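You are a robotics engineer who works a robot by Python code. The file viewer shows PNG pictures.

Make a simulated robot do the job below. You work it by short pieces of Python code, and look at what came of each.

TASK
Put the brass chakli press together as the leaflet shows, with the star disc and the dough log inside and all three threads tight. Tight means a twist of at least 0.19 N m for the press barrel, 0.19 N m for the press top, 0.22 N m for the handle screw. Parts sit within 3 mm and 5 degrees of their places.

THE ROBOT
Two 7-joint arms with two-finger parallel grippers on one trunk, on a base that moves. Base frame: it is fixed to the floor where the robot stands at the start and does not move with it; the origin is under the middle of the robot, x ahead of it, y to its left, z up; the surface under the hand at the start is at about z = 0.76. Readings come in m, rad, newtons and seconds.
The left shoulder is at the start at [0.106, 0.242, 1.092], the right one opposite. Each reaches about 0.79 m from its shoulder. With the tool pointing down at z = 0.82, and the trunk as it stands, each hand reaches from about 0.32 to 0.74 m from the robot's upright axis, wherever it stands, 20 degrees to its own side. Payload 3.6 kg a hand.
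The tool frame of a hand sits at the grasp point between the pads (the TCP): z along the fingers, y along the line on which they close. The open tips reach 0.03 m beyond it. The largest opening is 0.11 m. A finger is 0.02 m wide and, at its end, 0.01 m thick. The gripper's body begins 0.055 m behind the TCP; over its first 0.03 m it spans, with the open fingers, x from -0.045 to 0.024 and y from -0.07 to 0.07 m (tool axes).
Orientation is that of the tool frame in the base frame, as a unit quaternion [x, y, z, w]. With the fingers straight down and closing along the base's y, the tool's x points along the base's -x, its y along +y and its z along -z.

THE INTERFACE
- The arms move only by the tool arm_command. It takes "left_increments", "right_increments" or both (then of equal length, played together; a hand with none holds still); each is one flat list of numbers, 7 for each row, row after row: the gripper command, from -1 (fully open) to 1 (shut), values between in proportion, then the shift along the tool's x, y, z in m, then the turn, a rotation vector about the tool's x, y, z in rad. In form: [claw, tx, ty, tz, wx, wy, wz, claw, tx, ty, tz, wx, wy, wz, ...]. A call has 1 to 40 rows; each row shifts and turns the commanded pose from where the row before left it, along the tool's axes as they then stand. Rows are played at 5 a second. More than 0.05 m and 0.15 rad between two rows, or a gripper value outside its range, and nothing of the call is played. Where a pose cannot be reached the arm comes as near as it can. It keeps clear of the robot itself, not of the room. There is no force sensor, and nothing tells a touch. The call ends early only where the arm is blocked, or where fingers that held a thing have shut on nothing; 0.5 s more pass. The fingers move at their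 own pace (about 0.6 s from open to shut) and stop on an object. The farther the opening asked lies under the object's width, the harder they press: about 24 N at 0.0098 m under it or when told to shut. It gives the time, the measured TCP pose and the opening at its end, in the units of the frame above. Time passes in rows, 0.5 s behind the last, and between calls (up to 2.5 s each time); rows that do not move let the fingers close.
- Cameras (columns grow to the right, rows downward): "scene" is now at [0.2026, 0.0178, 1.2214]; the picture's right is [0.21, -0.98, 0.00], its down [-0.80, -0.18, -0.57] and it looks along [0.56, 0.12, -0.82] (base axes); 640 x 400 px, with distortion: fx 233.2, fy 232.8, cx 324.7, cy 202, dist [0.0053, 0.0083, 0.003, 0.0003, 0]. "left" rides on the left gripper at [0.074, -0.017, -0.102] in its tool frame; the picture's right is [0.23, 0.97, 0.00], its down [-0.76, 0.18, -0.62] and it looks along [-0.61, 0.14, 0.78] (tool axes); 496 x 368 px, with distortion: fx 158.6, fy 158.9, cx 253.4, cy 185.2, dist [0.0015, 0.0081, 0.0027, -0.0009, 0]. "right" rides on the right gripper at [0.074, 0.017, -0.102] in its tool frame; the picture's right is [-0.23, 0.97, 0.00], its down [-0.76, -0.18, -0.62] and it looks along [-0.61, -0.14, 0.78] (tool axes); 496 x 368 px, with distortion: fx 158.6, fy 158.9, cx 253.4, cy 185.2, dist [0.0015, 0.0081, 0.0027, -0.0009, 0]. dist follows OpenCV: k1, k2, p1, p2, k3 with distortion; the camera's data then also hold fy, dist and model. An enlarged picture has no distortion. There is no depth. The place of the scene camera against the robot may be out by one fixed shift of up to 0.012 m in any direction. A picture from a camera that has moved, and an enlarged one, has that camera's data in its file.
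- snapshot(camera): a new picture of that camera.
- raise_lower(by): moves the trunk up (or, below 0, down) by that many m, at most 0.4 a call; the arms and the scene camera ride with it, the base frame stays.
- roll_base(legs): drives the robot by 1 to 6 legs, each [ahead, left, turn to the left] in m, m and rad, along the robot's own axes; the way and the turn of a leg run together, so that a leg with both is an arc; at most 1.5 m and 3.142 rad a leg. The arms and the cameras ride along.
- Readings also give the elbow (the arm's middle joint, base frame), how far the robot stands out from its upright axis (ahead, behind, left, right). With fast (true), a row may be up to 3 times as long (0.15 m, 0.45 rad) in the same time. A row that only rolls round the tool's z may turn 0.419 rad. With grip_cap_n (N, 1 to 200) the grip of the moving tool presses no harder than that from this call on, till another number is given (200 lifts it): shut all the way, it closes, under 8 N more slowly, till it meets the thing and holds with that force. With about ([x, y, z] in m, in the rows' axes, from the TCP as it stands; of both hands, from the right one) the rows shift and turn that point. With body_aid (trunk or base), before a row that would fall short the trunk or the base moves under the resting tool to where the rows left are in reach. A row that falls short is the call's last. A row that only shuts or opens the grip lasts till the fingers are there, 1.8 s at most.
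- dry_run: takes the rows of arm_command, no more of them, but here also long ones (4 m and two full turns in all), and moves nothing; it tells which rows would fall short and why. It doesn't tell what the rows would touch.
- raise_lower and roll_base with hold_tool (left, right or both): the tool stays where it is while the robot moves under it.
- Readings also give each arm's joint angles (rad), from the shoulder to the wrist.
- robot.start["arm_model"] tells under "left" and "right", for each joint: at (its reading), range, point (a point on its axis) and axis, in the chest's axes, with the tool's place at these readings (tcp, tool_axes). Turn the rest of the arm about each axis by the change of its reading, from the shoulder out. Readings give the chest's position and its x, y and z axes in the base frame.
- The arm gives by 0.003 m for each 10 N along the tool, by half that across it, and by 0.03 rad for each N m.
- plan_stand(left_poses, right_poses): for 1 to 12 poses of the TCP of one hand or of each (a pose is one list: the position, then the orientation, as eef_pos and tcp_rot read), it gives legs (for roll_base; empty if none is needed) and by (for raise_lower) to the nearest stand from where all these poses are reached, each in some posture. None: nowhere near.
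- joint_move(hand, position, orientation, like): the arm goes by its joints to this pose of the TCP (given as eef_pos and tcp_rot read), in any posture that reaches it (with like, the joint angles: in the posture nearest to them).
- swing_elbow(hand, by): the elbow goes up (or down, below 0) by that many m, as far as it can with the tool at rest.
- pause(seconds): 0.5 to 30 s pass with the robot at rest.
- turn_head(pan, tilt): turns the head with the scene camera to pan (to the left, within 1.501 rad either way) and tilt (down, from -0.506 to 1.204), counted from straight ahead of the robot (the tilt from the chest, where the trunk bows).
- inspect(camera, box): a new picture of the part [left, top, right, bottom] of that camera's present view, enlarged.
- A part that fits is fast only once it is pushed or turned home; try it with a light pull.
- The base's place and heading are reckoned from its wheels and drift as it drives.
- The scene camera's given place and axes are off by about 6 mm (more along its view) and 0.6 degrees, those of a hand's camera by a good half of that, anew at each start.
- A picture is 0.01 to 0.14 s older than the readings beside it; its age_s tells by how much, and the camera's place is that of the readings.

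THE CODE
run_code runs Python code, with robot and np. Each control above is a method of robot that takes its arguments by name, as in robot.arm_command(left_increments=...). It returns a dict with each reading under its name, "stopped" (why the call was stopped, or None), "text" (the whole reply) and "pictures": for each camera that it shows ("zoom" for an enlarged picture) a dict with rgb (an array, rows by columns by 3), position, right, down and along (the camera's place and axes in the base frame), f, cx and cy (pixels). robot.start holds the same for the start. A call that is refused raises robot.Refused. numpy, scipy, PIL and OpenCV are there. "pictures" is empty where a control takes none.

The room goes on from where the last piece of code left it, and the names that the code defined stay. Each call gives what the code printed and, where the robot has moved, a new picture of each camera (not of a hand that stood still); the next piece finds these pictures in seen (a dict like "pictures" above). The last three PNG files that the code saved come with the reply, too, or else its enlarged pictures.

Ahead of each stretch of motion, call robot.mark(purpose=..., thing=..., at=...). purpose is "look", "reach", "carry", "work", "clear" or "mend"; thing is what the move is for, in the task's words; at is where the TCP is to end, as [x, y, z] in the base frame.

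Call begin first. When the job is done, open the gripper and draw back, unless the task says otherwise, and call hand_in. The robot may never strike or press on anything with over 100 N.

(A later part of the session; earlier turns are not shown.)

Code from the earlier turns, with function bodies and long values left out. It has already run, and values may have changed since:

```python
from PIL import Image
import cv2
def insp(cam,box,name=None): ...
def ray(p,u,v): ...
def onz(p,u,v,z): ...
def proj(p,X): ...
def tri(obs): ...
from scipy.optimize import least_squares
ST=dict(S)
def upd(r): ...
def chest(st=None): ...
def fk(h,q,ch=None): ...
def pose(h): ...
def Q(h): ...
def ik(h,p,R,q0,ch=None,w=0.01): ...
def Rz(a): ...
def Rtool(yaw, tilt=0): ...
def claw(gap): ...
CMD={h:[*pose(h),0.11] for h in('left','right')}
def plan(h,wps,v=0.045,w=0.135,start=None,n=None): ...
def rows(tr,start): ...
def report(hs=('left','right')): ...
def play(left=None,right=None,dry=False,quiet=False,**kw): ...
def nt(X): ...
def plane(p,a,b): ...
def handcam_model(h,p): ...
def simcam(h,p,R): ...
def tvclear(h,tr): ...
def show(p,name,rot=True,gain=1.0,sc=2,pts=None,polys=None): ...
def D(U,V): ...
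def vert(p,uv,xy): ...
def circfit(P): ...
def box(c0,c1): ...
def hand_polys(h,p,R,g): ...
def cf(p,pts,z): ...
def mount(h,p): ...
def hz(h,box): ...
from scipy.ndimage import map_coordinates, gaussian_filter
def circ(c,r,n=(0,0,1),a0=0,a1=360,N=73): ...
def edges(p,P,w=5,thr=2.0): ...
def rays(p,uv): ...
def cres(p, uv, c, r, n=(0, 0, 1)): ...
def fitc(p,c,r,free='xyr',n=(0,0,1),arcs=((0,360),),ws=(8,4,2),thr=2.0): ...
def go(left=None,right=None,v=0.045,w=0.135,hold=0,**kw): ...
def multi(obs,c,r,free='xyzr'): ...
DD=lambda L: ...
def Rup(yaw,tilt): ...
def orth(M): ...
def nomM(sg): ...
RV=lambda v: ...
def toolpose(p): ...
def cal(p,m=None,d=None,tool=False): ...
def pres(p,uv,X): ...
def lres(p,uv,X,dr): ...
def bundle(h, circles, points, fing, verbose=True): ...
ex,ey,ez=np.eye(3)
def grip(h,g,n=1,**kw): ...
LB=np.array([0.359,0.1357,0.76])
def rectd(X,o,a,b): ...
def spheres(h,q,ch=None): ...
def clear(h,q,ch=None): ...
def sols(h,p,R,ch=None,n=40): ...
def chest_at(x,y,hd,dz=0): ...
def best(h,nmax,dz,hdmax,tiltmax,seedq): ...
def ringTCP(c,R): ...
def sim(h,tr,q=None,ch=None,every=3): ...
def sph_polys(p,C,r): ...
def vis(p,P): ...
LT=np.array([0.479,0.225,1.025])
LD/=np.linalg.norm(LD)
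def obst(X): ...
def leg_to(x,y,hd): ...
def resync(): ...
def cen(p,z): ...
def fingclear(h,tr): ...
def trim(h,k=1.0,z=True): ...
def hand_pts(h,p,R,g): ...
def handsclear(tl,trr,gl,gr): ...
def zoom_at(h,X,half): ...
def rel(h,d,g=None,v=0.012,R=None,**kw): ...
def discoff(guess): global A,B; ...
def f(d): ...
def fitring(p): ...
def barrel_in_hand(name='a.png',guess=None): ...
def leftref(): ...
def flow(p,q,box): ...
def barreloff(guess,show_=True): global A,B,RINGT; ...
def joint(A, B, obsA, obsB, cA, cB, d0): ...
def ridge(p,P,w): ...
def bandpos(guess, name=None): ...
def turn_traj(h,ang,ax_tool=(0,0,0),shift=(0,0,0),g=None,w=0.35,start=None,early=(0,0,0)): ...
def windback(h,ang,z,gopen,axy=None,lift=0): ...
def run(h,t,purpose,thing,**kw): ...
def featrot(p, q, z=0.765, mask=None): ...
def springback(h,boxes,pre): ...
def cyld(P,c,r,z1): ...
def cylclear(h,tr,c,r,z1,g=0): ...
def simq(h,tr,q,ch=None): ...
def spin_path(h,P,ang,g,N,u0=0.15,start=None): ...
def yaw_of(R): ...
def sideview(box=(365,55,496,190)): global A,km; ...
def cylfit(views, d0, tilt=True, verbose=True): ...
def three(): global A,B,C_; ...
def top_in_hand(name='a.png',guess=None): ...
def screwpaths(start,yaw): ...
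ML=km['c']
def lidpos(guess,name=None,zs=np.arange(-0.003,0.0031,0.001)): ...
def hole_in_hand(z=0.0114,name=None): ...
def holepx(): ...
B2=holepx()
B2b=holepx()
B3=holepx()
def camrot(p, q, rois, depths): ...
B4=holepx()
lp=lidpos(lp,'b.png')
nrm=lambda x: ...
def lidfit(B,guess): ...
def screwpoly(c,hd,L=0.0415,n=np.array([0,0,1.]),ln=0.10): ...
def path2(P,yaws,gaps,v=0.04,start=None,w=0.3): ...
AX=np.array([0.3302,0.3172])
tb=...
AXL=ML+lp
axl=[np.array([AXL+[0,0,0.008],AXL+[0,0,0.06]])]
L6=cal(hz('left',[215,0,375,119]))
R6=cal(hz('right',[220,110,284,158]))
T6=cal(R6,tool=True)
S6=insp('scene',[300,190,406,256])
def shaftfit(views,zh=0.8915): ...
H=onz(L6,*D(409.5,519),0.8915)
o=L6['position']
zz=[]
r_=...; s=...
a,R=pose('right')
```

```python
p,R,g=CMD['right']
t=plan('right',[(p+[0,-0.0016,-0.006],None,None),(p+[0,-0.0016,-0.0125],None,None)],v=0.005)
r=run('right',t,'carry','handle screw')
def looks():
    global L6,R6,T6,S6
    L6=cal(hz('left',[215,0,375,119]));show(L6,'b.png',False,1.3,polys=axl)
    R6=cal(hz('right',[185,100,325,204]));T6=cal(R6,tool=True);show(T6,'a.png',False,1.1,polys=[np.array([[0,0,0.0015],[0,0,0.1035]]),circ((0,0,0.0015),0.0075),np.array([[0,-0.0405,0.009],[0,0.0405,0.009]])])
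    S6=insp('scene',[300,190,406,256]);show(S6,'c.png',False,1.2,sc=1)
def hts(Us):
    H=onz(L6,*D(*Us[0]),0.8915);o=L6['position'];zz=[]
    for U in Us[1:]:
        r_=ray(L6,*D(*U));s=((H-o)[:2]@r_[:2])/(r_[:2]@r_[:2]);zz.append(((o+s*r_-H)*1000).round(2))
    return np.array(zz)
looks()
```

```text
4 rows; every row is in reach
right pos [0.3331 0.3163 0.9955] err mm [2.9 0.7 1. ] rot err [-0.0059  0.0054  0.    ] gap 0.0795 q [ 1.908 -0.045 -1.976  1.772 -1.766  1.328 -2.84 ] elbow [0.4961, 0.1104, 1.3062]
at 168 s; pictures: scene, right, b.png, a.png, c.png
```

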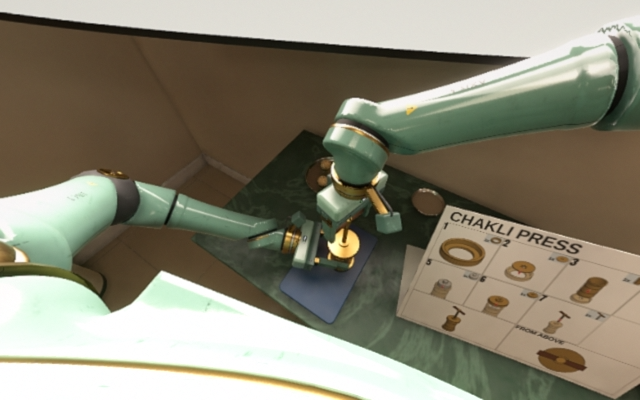

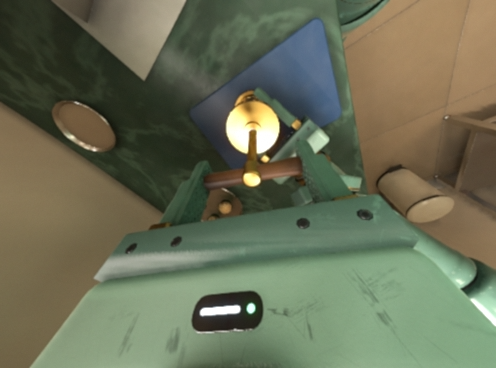

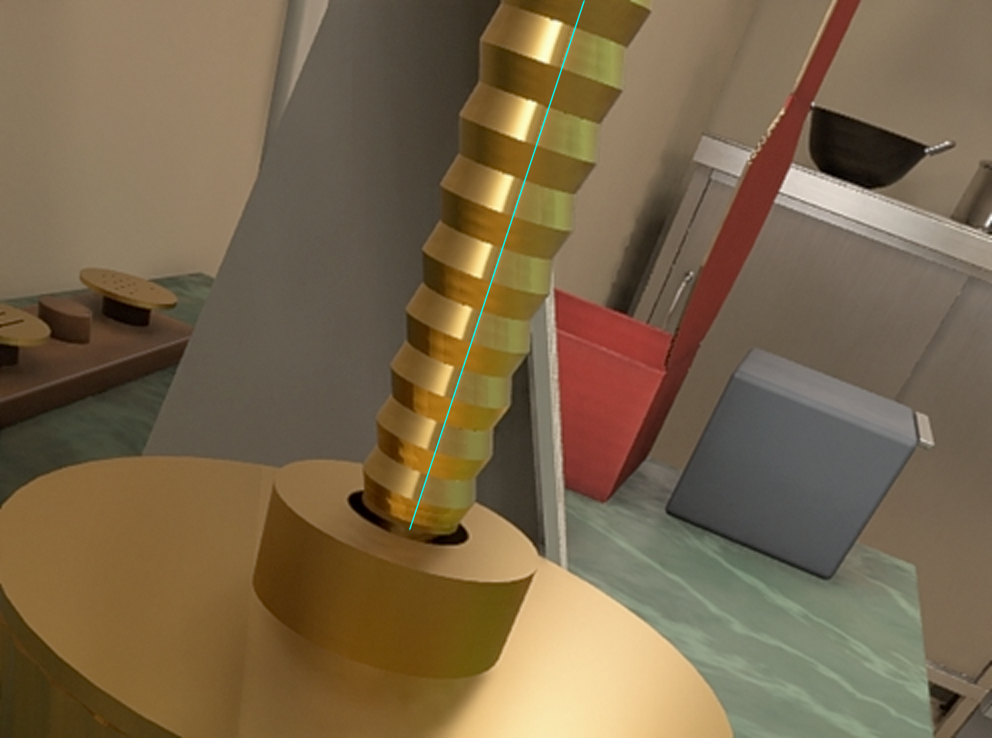

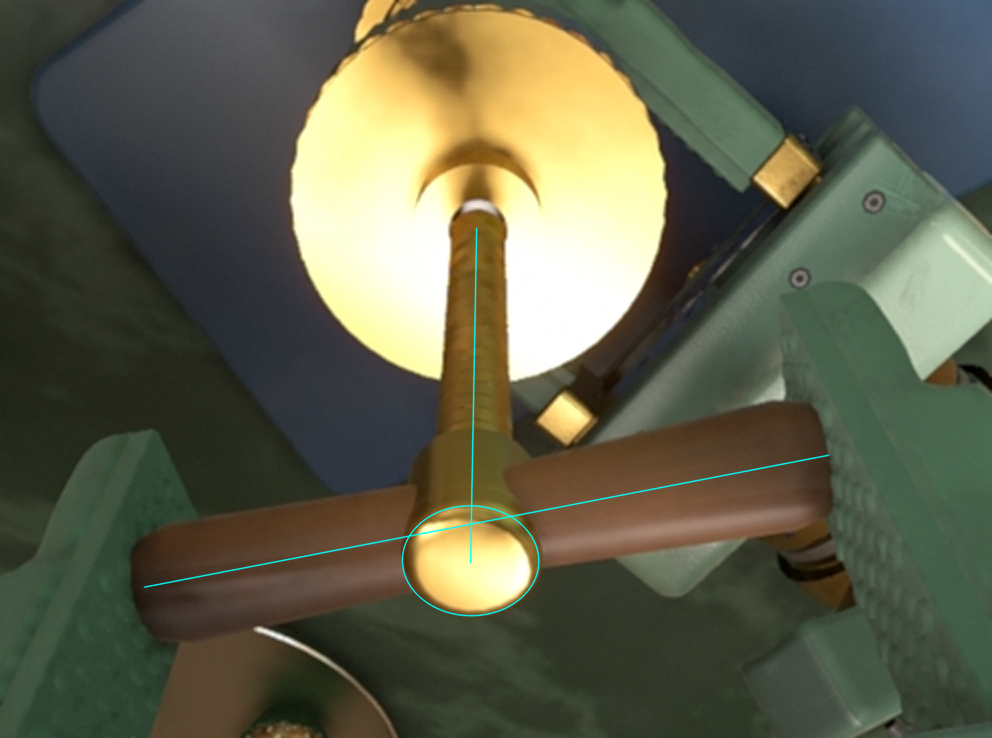

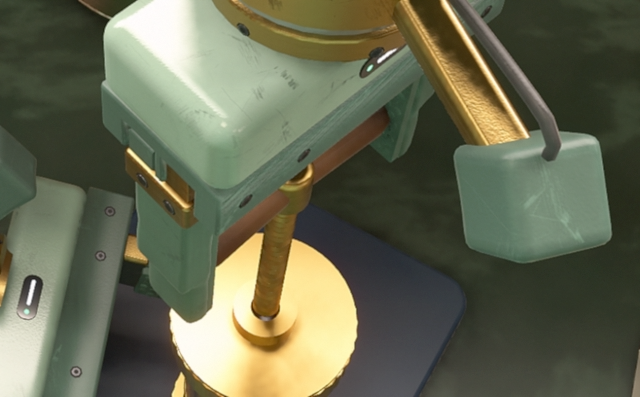

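```python
R7=cal(hz('right',[220,110,284,158]));T7=cal(R7,tool=True);show(T7,'a.png',False,1.0)
S7=insp('scene',[300,190,406,256]);show(S7,'c.png',False,1.0)
mids=[((364+476)/2,(468+505)/2),((377+493)/2,(419+457)/2),((391+511)/2,(367+406)/2),((406+530)/2,(311+351)/2),((423+551)/2,(251+293)/2),((441+573)/2,(185+231)/2),((460+597)/2,(116+163)/2),((481+622)/2,(40+90)/2)]
print(hts([(408,518)]+mids))
```

```text
[[-0.11 -0.08  2.51]
 [-0.06 -0.04  6.09]
 [-0.   -0.    9.66]
 [ 0.06  0.05 13.24]
 [ 0.08  0.05 16.8 ]
 [ 0.12  0.09 20.38]
 [ 0.16  0.12 23.94]
 [ 0.23  0.16 27.5 ]]
at 168 s; pictures: a.png, c.png
```

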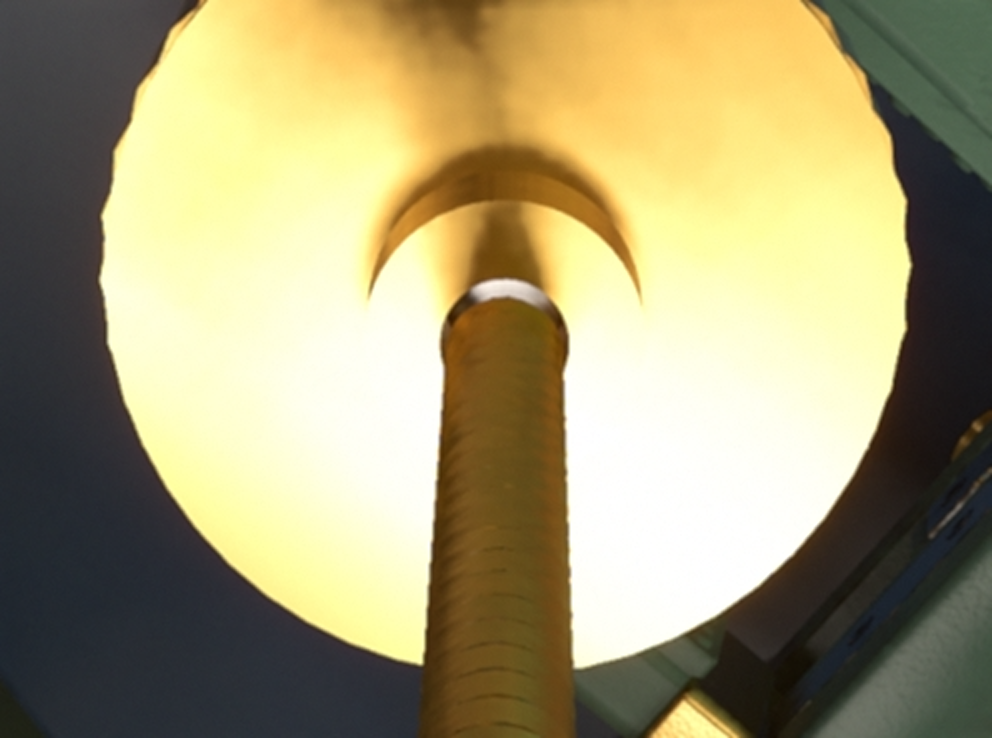

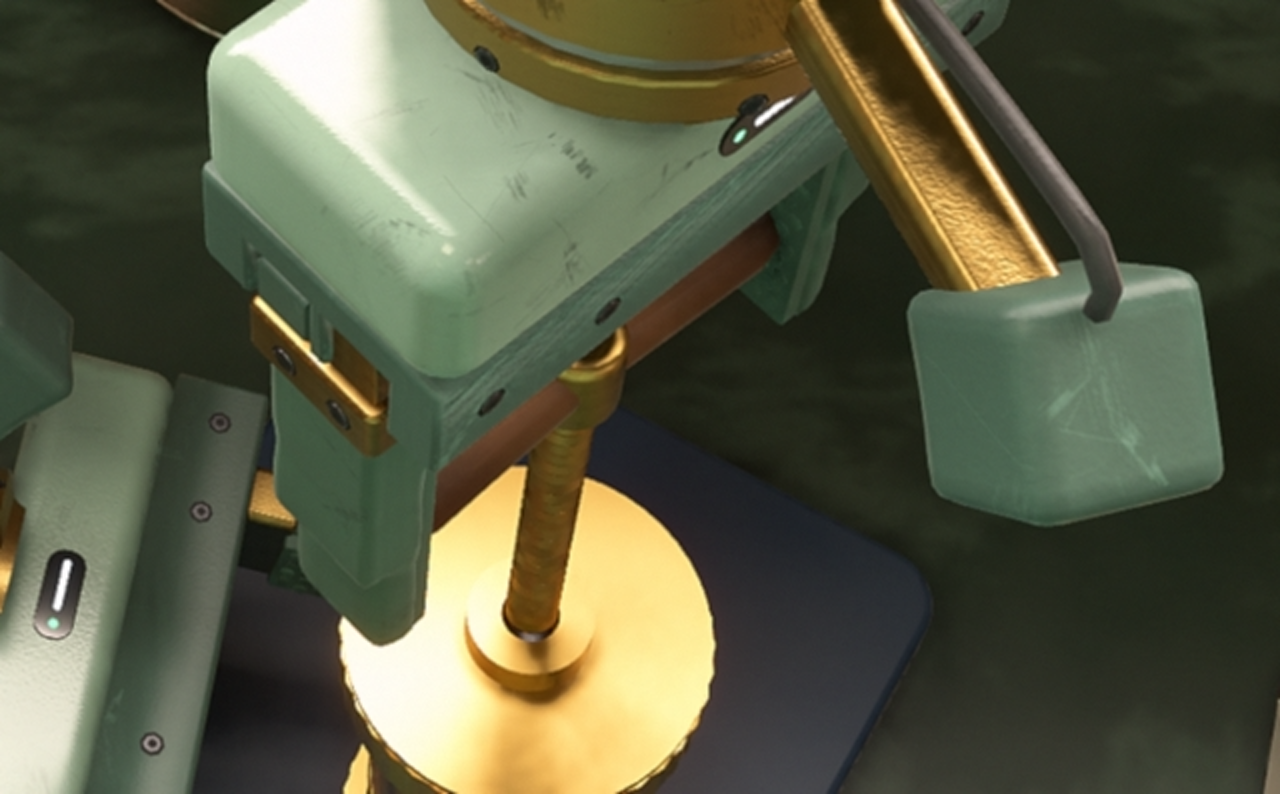

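```python
p,R,g=CMD['right']
t=plan('right',[(p+[-0.0005,0,-0.003],None,None)],v=0.002)
r=run('right',t,'carry','handle screw')
def crest(name='b.png'):
    # phase of the thread crests over the boss top (mm, modulo 3.57) from the left camera
    B=cal(hz('left',[215,0,375,119]))
    bc=fitc(B,onz(B,*D(405,520),0.8915),0.012,'xy',arcs=((20,230),),ws=(6,3,2));H=bc['c']
    o=B['position'];d=(o-H)*[1,1,0];d/=np.linalg.norm(d);s=np.cross(ez,d)
    zs=np.arange(0.008,0.0259,0.00005);G=gaussian_filter(B['rgb'].astype(float).sum(2),0.7);pr=0
    for a in(-0.5,-0.3,-0.1):
        uv=proj(B,H+0.0046*(np.cos(a)*d+np.sin(a)*s)+np.outer(zs,ez));pr=pr+map_coordinates(G,[uv[:,1],uv[:,0]],order=1)
    pr=pr-np.polyval(np.polyfit(zs,pr,1),zs);ph=np.angle((pr*np.exp(2j*np.pi*zs/0.00357)).sum())/(2*np.pi)*3.57
    print('boss',bc['txt'],'crest phase %.2f'%((ph-0.9)%3.57))
    if name: show(B,name,False,1.3,polys=[np.array([H,H+[0,0,0.05]]),circ(H,0.012)])
    return B
L7=crest();report(['left'])
```

```text
3 rows; every row is in reach
right pos [0.3315 0.3156 0.9954] err mm [1.8 0.  3.9] rot err [-0.0027 -0.003  -0.0015] gap 0.0794 q [ 1.909 -0.049 -1.977  1.775 -1.772  1.328 -2.829] elbow [0.4985, 0.1139, 1.3055]
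boss c [0.3316 0.315  0.8915] r 0.01200 inl 63/63 rms 0.070 crest phase 2.05
left pos [0.3235 0.3233 0.826 ] err mm [-0.14    0.3638  0.5051] rot err [-0.0051 -0.0053  0.0022] gap 0.0551 q [ 0.833  0.787 -1.773  1.606 -2.656 -0.606  0.511] elbow [0.0017, 0.5466, 1.0594]
at 169 s; pictures: scene, b.png
```

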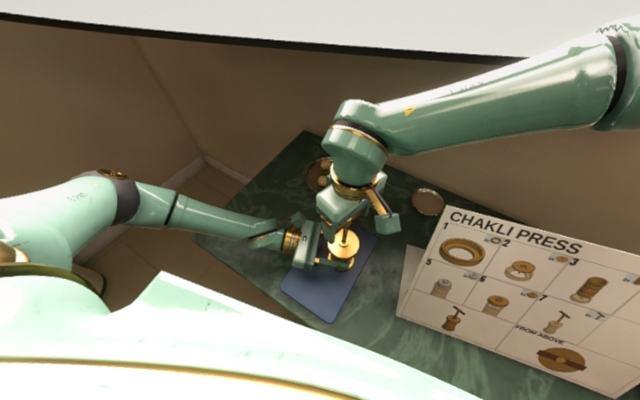

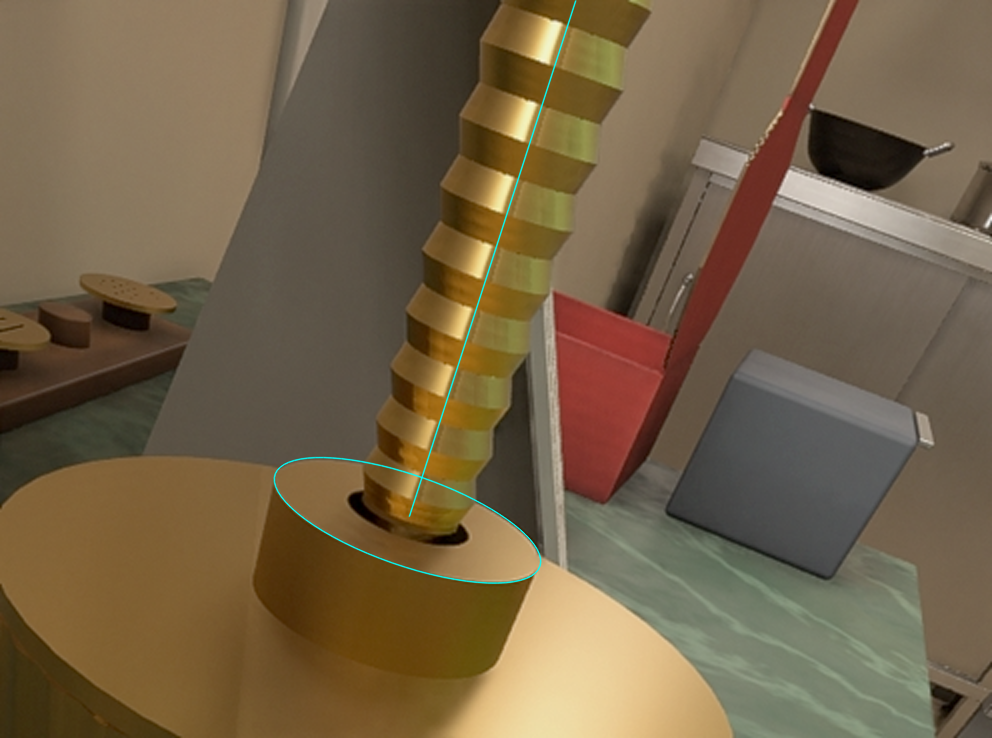

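```python
t=turn_traj('right',2*np.pi,shift=(0,0,-0.002),early=(0,0,0.002))
r=run('right',t,'work','handle screw',fast=True)
L8=crest();report(['left'])
R6=cal(hz('right',[185,100,325,204]));T6=cal(R6,tool=True);show(T6,'a.png',False,1.1,polys=[np.array([[0,0,0.0015],[0,0,0.1035]]),circ((0,0,0.0015),0.0075),np.array([[0,-0.0405,0.009],[0,0.0405,0.009]])])
print(clear('right',Q('right')),ST["right joints allow a turn about the tool's z of"])
```

```text
19 rows; every row is in reach
right pos [0.3303 0.3158 0.9918] err mm [0.6 0.2 0.3] rot err [-0.0027 -0.003   0.    ] gap 0.0794 q [ 1.312  0.033 -1.431  1.773 -2.674  2.199  2.998] elbow [0.5029, 0.0867, 1.1375]
boss c [0.3319 0.3148 0.8915] r 0.01200 inl 62/62 rms 0.060 crest phase 2.31
left pos [0.3237 0.3232 0.826 ] err mm [0.06   0.2638 0.5051] rot err [-0.0079 -0.0072 -0.0017] gap 0.0552 q [ 0.834  0.787 -1.773  1.607 -2.656 -0.607  0.513] elbow [0.0017, 0.5466, 1.0594]
{'leaf': 0.075, 'tv': 0.132, 'wall': 0.271} [0.0, -6.283]
at 173 s; pictures: scene, right, b.png, a.png
```

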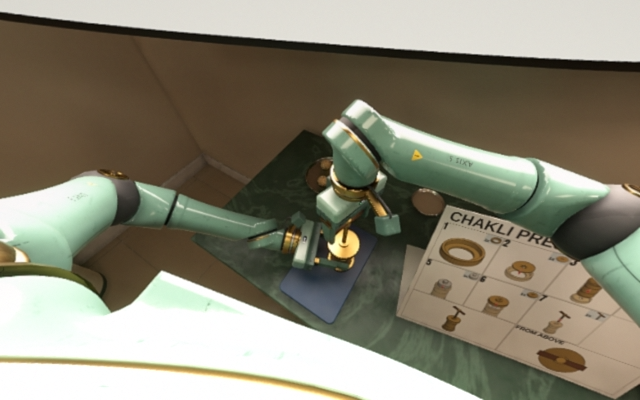

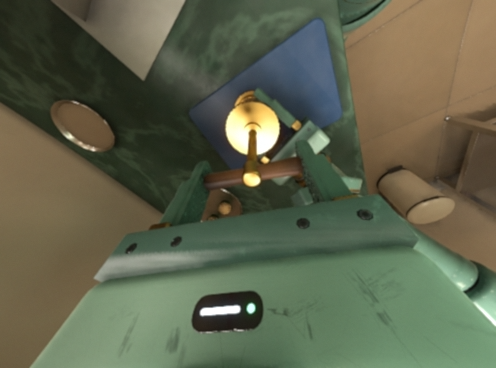

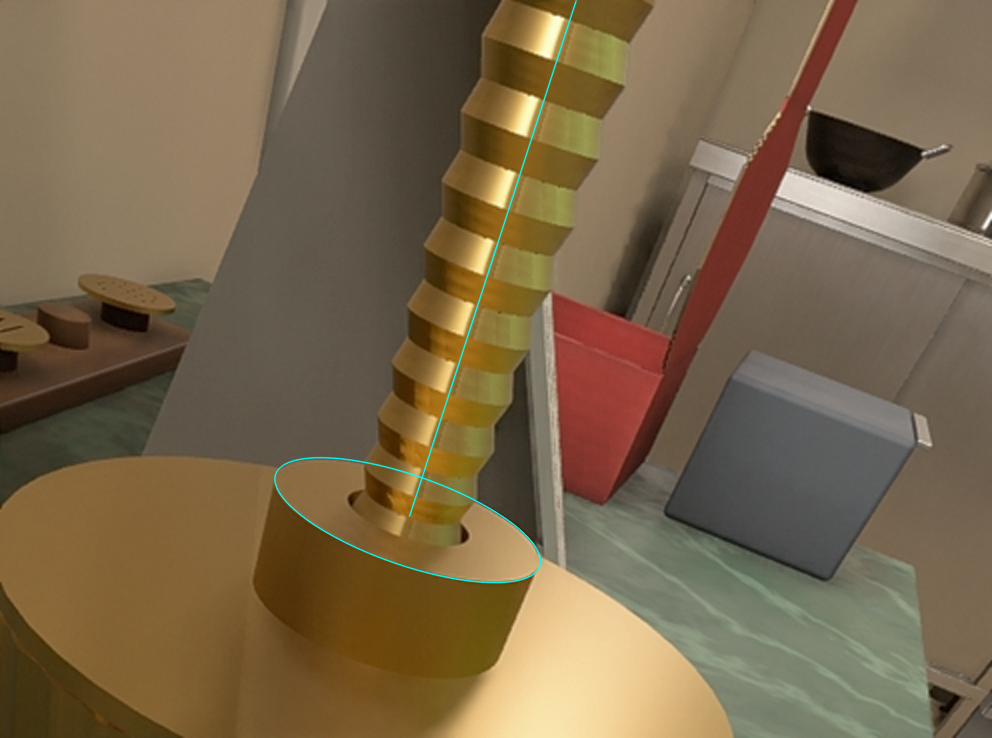

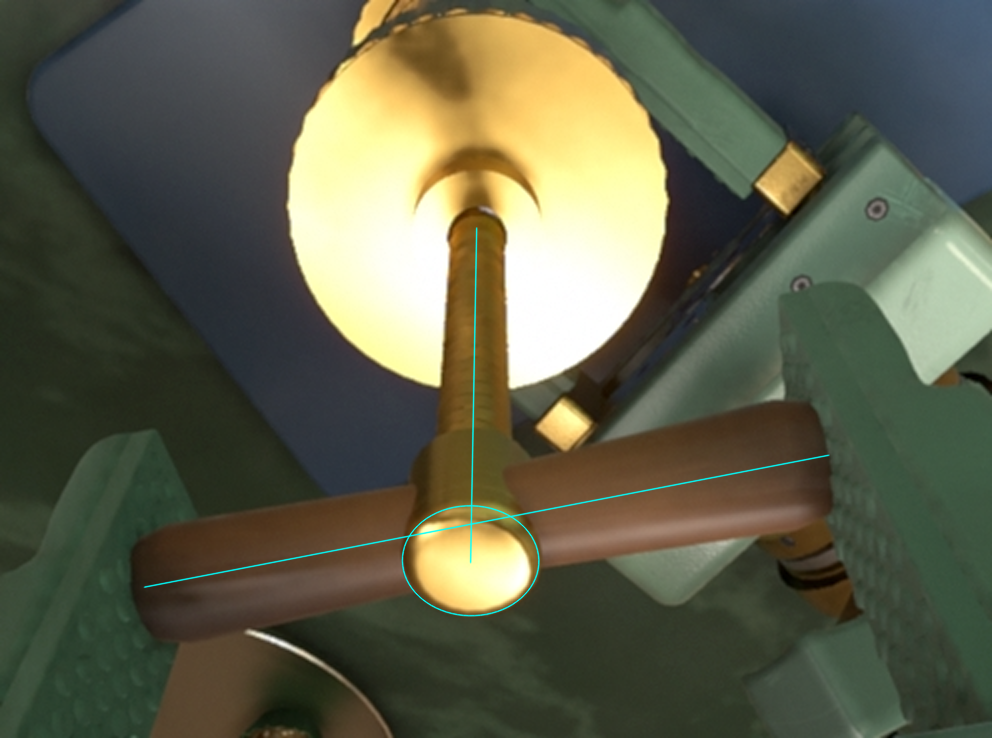

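```python
B5=hz('left',[205,15,365,165])
def fedge(B):
    G=gaussian_filter(B['rgb'].astype(float),(1,1,0));out=[]
    # top edge of the left finger (rows), and its outer edge (columns)
    pr=G[298:322,66:84].mean(1).sum(1);g=np.abs(np.gradient(pr));i=g.argmax();w=g[i-3:i+4];out.append(298+(w*np.arange(i-3,i+4)).sum()/w.sum())
    for v0 in(335,345):
        pr=G[v0:v0+6,40:70].mean(0);pr=(pr[:,1]-pr[:,2])/pr.sum(1);g=np.abs(np.gradient(pr));i=3+g[3:-4].argmax();w=g[i-3:i+4];out.append(40+(w*np.arange(i-3,i+4)).sum()/w.sum())
    return np.round(out,2)
for n_,B in(('B2',B2),('B2b',B2b),('B3',B3),('B4',B4),('now',B5)): print(n_,fedge(B),B['gap'])
Image.fromarray(np.hstack([cv2.resize(np.clip(B['rgb'][290:369,20:110]*3.,0,255).astype(np.uint8),None,fx=3,fy=3,interpolation=cv2.INTER_CUBIC) for B in(B2,B3,B4,B5)])).save('a.png')
print(r['text'])
```

```text
B2 [312.18  58.57  55.83] 0.0549
B2b [312.2   58.58  55.8 ] 0.0549
B3 [312.13  58.24  54.97] 0.0556
B4 [312.09  58.01  55.26] 0.0551
now [312.09  58.21  55.19] 0.0552
clock: 173.4
left_eef_pos: [0.3237, 0.3232, 0.826]
left_tcp_rot: [0.716, -0.294, 0.586, 0.241]
left_finger_gap: 0.0552
left_joint angles: [0.834, 0.787, -1.773, 1.607, -2.656, -0.607, 0.513]
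left_elbow: [0.0017, 0.5466, 1.0594]
right_eef_pos: [0.3303, 0.3158, 0.9918]
right_tcp_rot: [0.743, -0.669, 0.002, 0.0]
right_finger_gap: 0.0794
right_joint angles: [1.312, 0.033, -1.431, 1.773, -2.674, 2.199, 2.998]
right_elbow: [0.5029, 0.0867, 1.1375]
right joints allow a turn about the tool's z of: [0.0, -6.283]
trunk travel left (down, up): [-0.359, 0.404]
robot x, y, heading: [0.0864, 0.0644, 0.628]
stands out: [0.424, 0.294, 0.514, 0.299]
chest position: [0.1165, 0.0845, 1.2461]
chest axes: [[0.8067, 0.5824, -0.1001], [-0.5854, 0.8108, -0.0003], [0.081, 0.0589, 0.995]]
head pan, tilt: [0.353, 0.981]
at 173 s; pictures: a.png
```

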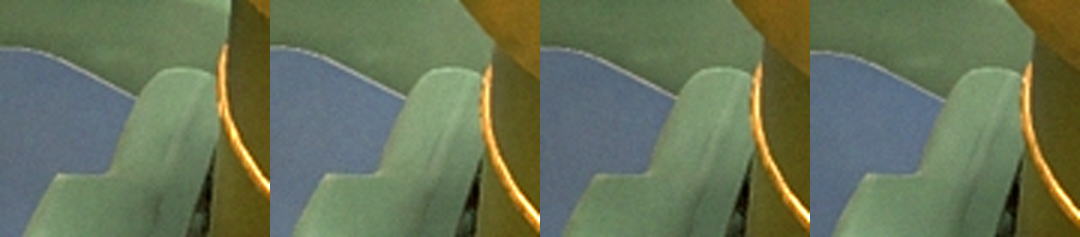

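```python
P7=insp('scene',[500,292,606,358]);Pf=insp('scene',[400,287,506,353])
Image.fromarray(cv2.resize(P7['rgb'][90:310,220:440],None,fx=4,fy=4,interpolation=cv2.INTER_CUBIC)).save('a.png')
Image.fromarray(cv2.resize(Pf['rgb'][90:310,220:440],None,fx=4,fy=4,interpolation=cv2.INTER_CUBIC)).save('b.png')
print(LB,LT,LD)
```

```text
[0.359  0.1357 0.76  ] [0.479 0.225 1.025] [ 0.5949 -0.8038  0.    ]
at 173 s; pictures: a.png, b.png
```

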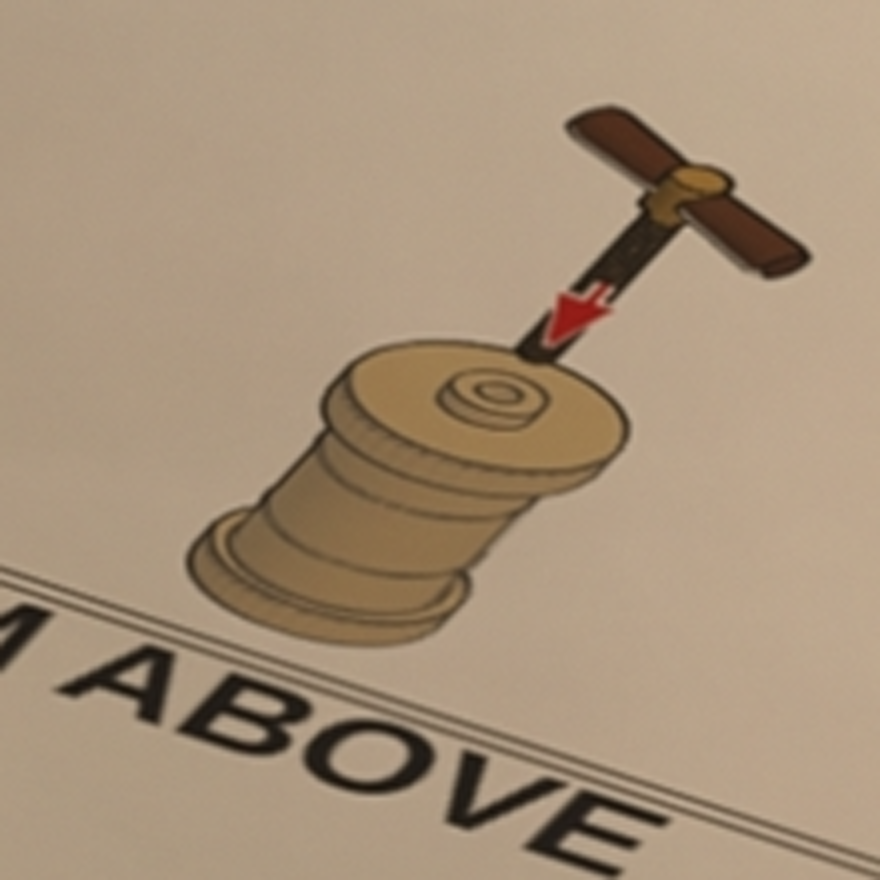

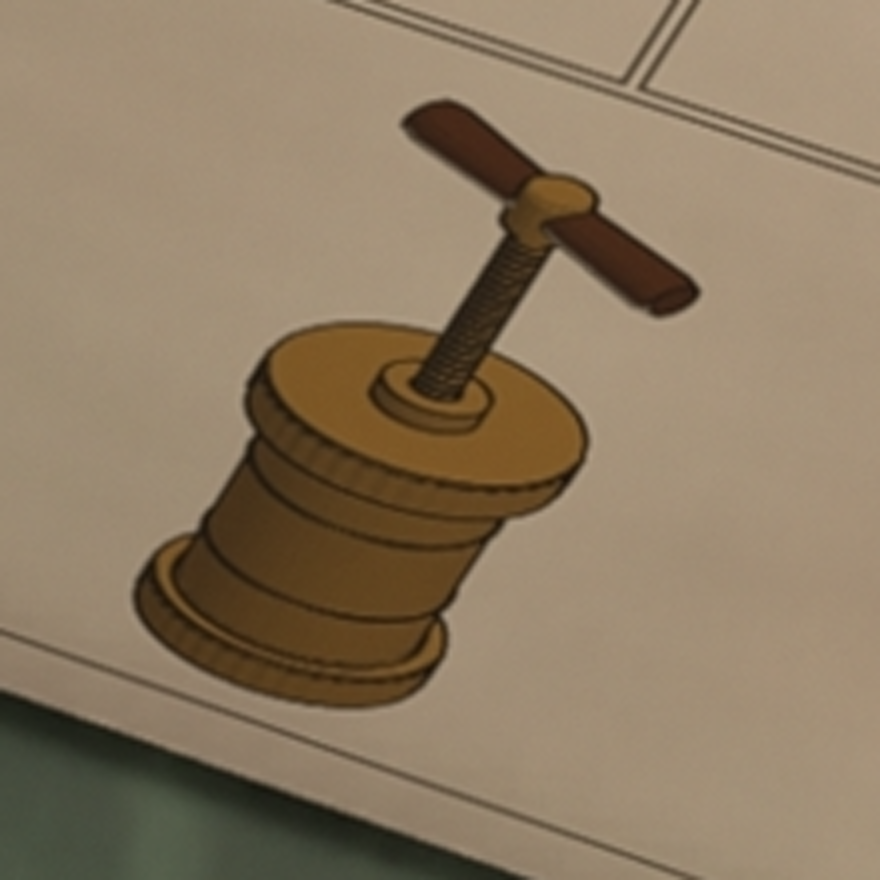

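```python
robot.mark(purpose='work',thing='handle screw',at=[float(x) for x in CMD['right'][0]])
r=grip('left',0.0,grip_cap_n=9)
AX=CMD['right'][0][:2].copy()
t=windback('right',2*np.pi,0.9915,0.097)
r=run('right',t[:-1],'work','handle screw',fast=True)
def inhand(name='a.png'):
    global R6,T6
    R6=cal(hz('right',[185,100,325,204]));T6=cal(R6,tool=True);show(T6,name,False,1.1,polys=[np.array([[0,0,0.0015],[0,0,0.1035]]),circ((0,0,0.0015),0.0075),np.array([[0,-0.0405,0.009],[0,0.0405,0.009]])])
inhand();L9=crest()
```

```text
left pos [0.3237 0.3232 0.826 ] err mm [0.06   0.2638 0.5051] rot err [-0.0079 -0.0072 -0.0017] gap 0.0551 q [ 0.834  0.785 -1.773  1.606 -2.655 -0.607  0.513] elbow [0.0017, 0.5466, 1.0594]
19 rows; every row is in reach
right pos [0.3323 0.317  0.9917] err mm [2.6 1.4 0.2] rot err [0.     0.     0.0056] gap 0.0967 q [ 1.916 -0.056 -1.998  1.77  -1.752  1.293 -2.829] elbow [0.4957, 0.115, 1.3104]
boss c [0.3316 0.3151 0.8915] r 0.01200 inl 62/62 rms 0.065 crest phase 2.29
at 178 s; pictures: scene, right, a.png, b.png
```

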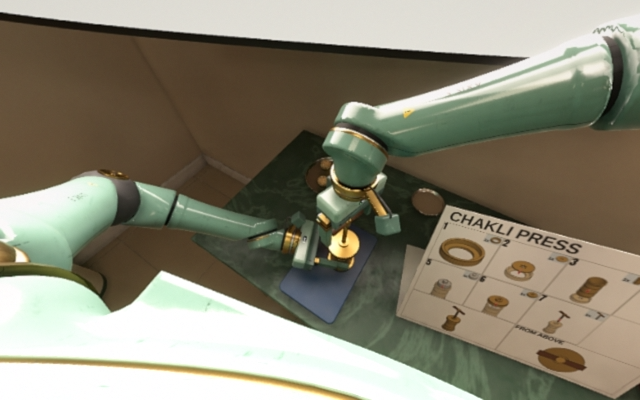

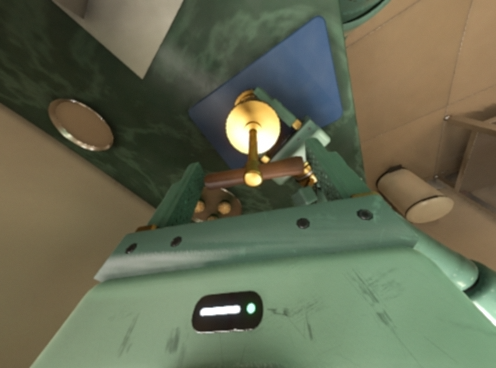

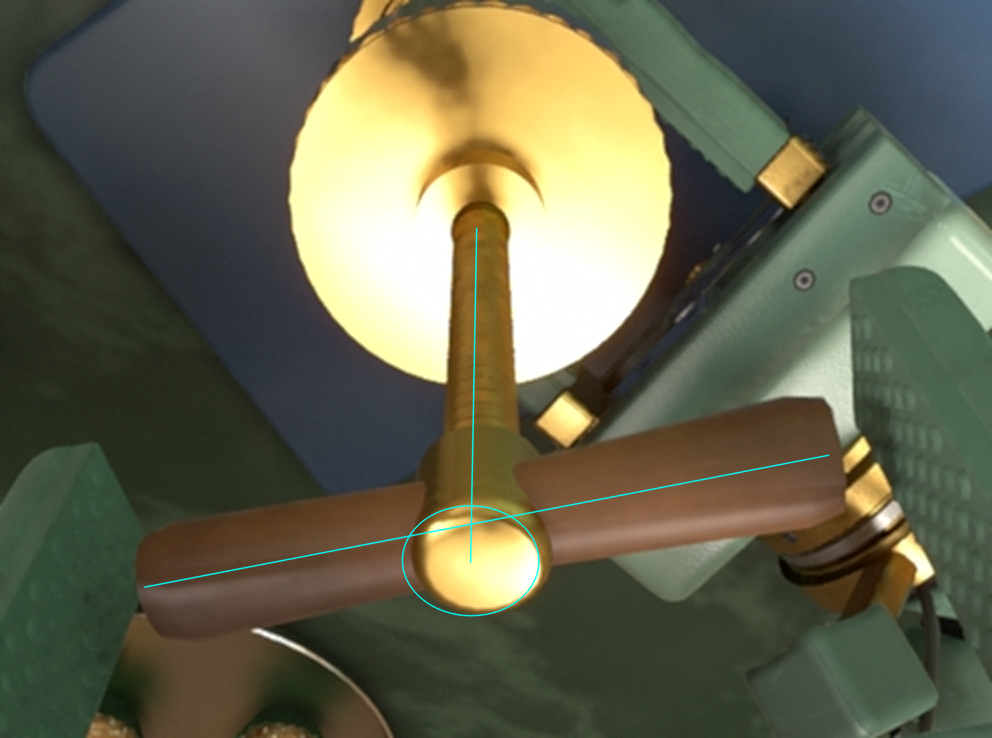

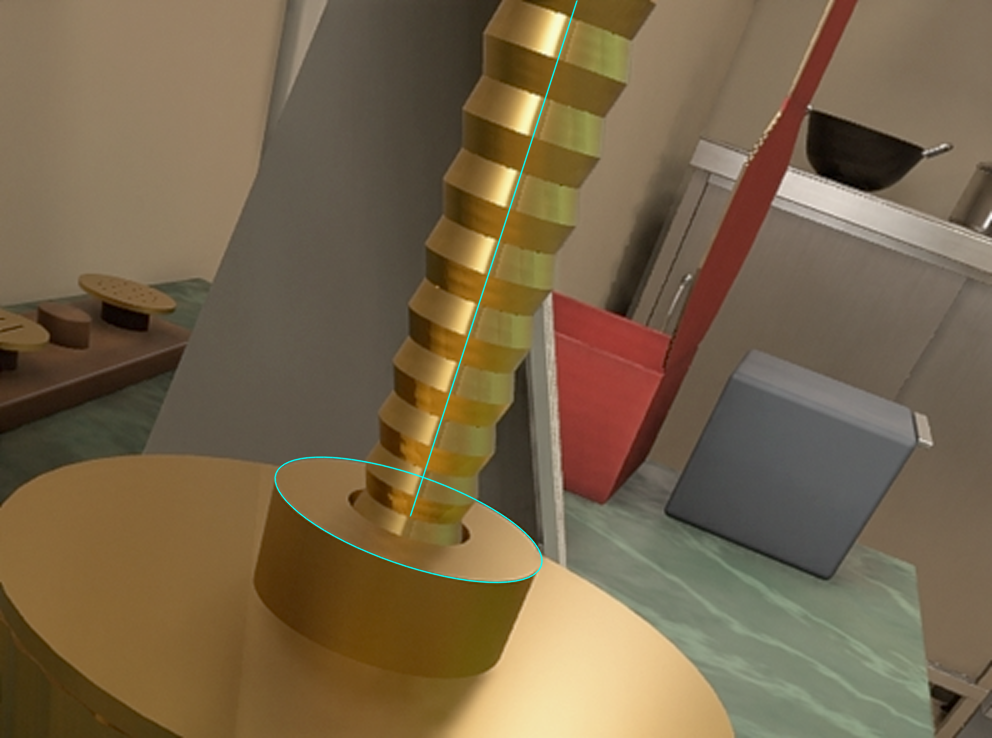

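```python
p,R,g=CMD['right']
robot.mark(purpose='work',thing='handle screw',at=[float(p[0]),float(p[1]),0.988])
r=grip('right',0.0)
t=turn_traj('right',6.23,shift=(0.0006,0.0003,-0.0034),early=(-0.0008,-0.0003,0))
r=run('right',t,'work','handle screw',fast=True)
L10=crest();report(['left']);inhand()
rois2=[(400,50,470,100),(340,170,470,290)]
camrot(L9,L10,rois2,[3]*2)
```

```text
right pos [0.3309 0.3153 0.9918] err mm [ 1.2 -0.3  0.3] rot err [-0.0015  0.0013  0.0056] gap 0.0796 q [ 1.916 -0.058 -1.998  1.772 -1.752  1.295 -2.827] elbow [0.4957, 0.115, 1.3104]
19 rows; every row is in reach
right pos [0.331  0.3157 0.9885] err mm [1.5 0.1 0.4] rot err [-0.0054 -0.0033 -0.005 ] gap 0.0796 q [ 1.328  0.035 -1.457  1.773 -2.642  2.159  2.983] elbow [0.5033, 0.0879, 1.14]
boss c [0.3308 0.3168 0.8915] r 0.01200 inl 57/57 rms 0.087 crest phase 1.91
left pos [0.3243 0.3229 0.8241] err mm [ 0.66   -0.0362 -1.3949] rot err [-0.0067 -0.0077 -0.0031] gap 0.0551 q [ 0.834  0.787 -1.773  1.606 -2.656 -0.609  0.513] elbow [0.0016, 0.5453, 1.0635]
(400, 50) cc 0.999 px -0.78 0.00  turn about z -0.0009, up 0.0002
(340, 170) cc 0.997 px -0.25 -0.35  turn about z -0.0006, up -0.0003
at 183 s; pictures: scene, right, b.png, a.png
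```

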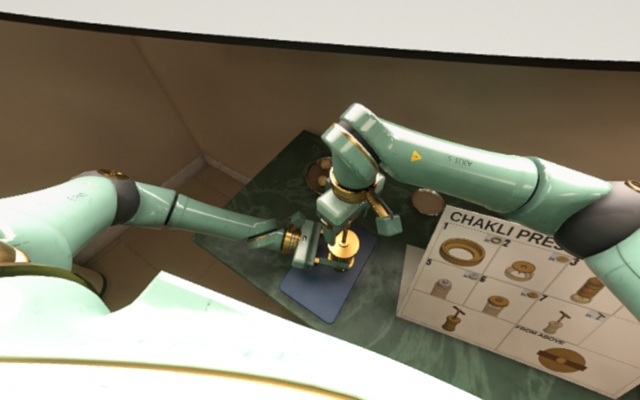

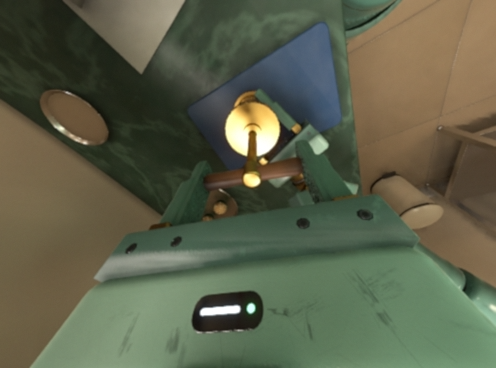

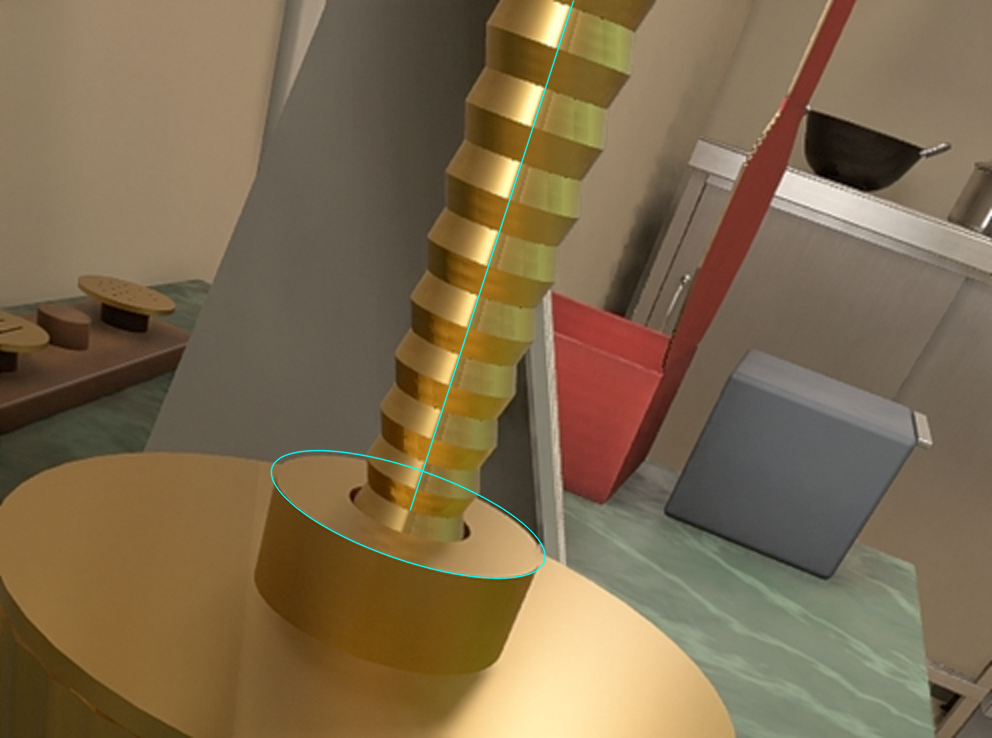

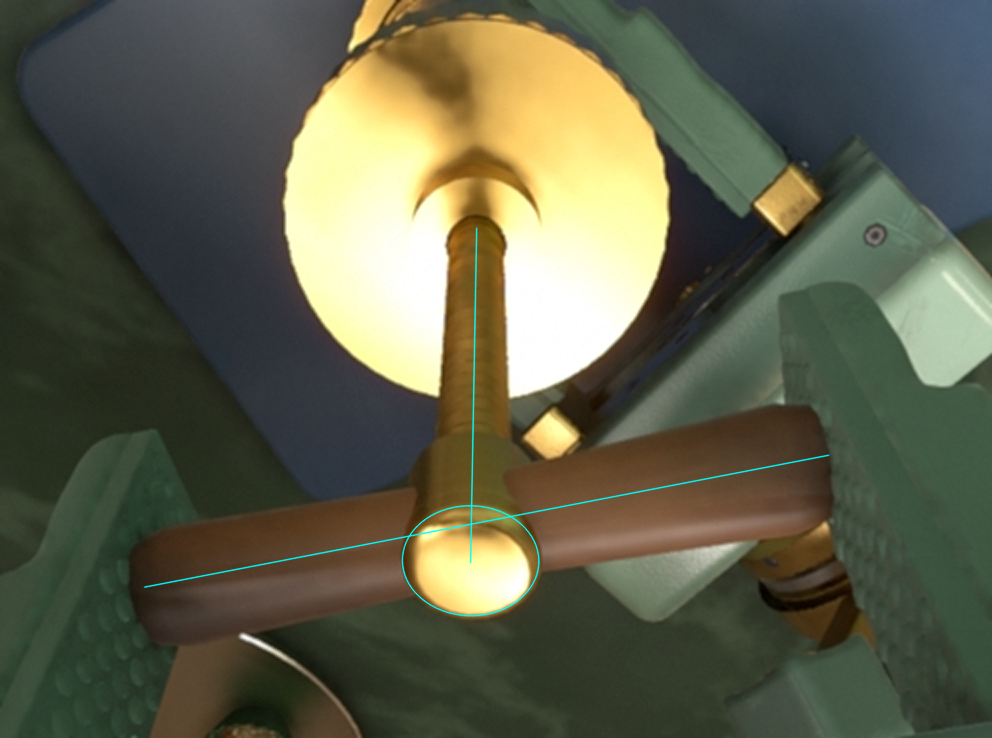

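```python
def crest(name='b.png'):
    B=hz('left',[215,0,375,119]);B=dict(B,**{k:L9[k] for k in('position','right','down','along')})
    bc=fitc(B,onz(B,*D(405,520),0.8915),0.012,'xyz',arcs=((0,250),),ws=(9,5,3,2));H=bc['c']
    o=B['position'];d=(o-H)*[1,1,0];d/=np.linalg.norm(d);s=np.cross(ez,d)
    zs=np.arange(0.006,0.0239,0.00005);G=gaussian_filter(B['rgb'].astype(float).sum(2),0.7);pr=0
    for a in(-0.5,-0.3,-0.1):
        uv=proj(B,H+0.0046*(np.cos(a)*d+np.sin(a)*s)+np.outer(zs,ez));pr=pr+map_coordinates(G,[uv[:,1],uv[:,0]],order=1)
    pr=pr-np.polyval(np.polyfit(zs,pr,1),zs);ph=np.angle((pr*np.exp(2j*np.pi*zs/0.00357)).sum())/(2*np.pi)*3.57
    print('boss',bc['txt'],'crest phase %.2f'%((ph-0.9)%3.57))
    if name: show(B,name,False,1.3,polys=[np.array([H,H+[0,0,0.05]]),circ(H,0.012)])
    return B
crest(None)
t=windback('right',2*np.pi,0.988,0.097,axy=np.array([0.3289,0.3153]))
r=run('right',t,'work','handle screw',fast=True)
t=turn_traj('right',4.4,shift=(0.0004,0.0002,-0.0024))
r=run('right',t,'work','handle screw',fast=True)
L11=crest();tw=np.mean(camrot(L9,L11,rois2,[3]*2))
if abs(tw)<0.003:
    t=turn_traj('right',1.86,shift=(0.0002,0.0001,-0.001))
    r=run('right',t,'work','handle screw',fast=True)
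    L12=crest();tw=np.mean(camrot(L9,L12,rois2,[3]*2))
report(['left']);inhand()
```

```text
boss c [0.332  0.3146 0.8915] r 0.01200 inl 75/75 rms 0.060 crest phase 2.72
20 rows; every row is in reach
right pos [0.3305 0.315  0.9869] err mm [ 1.6 -0.3 -1.1] rot err [-0.0002  0.0028  0.005 ] gap 0.0796 q [ 1.923 -0.061 -2.014  1.778 -1.744  1.267 -2.866] elbow [0.4945, 0.1152, 1.3104]
14 rows; every row is in reach
right pos [0.3311 0.3152 0.9856] err mm [ 1.8 -0.3  0. ] rot err [-0.0019 -0.0005 -0.0002] gap 0.0796 q [ 1.569  0.035 -1.691  1.772 -2.246  1.775  1.353] elbow [0.5166, 0.0935, 1.2074]
boss c [0.3321 0.3144 0.8913] r 0.01200 inl 76/76 rms 0.058 crest phase 0.32
(400, 50) cc 0.999 px -0.43 -1.67  turn about z -0.0015, up -0.0012
(340, 170) cc 0.995 px 0.05 -1.46  turn about z -0.0010, up -0.0016
7 rows; every row is in reach
right pos [0.3312 0.3149 0.985 ] err mm [ 1.7 -0.7  0.4] rot err [0.     0.     0.0015] gap 0.0796 q [ 1.333  0.044 -1.475  1.777 -2.615  2.119  2.979] elbow [0.5064, 0.0845, 1.1448]
boss c [0.3318 0.3148 0.8913] r 0.01200 inl 75/75 rms 0.060 crest phase 2.87
(400, 50) cc 0.999 px 0.71 -1.45  turn about z -0.0000, up -0.0014
(340, 170) cc 0.997 px 0.50 -0.93  turn about z -0.0000, up -0.0012
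left pos [0.3241 0.3226 0.8244] err mm [ 0.46   -0.3362 -1.0949] rot err [-0.0079 -0.0072 -0.0017] gap 0.055 q [ 0.833  0.787 -1.773  1.606 -2.656 -0.607  0.511] elbow [0.0026, 0.5466, 1.0618]
at 194 s; pictures: scene, right, b.png, a.png
```

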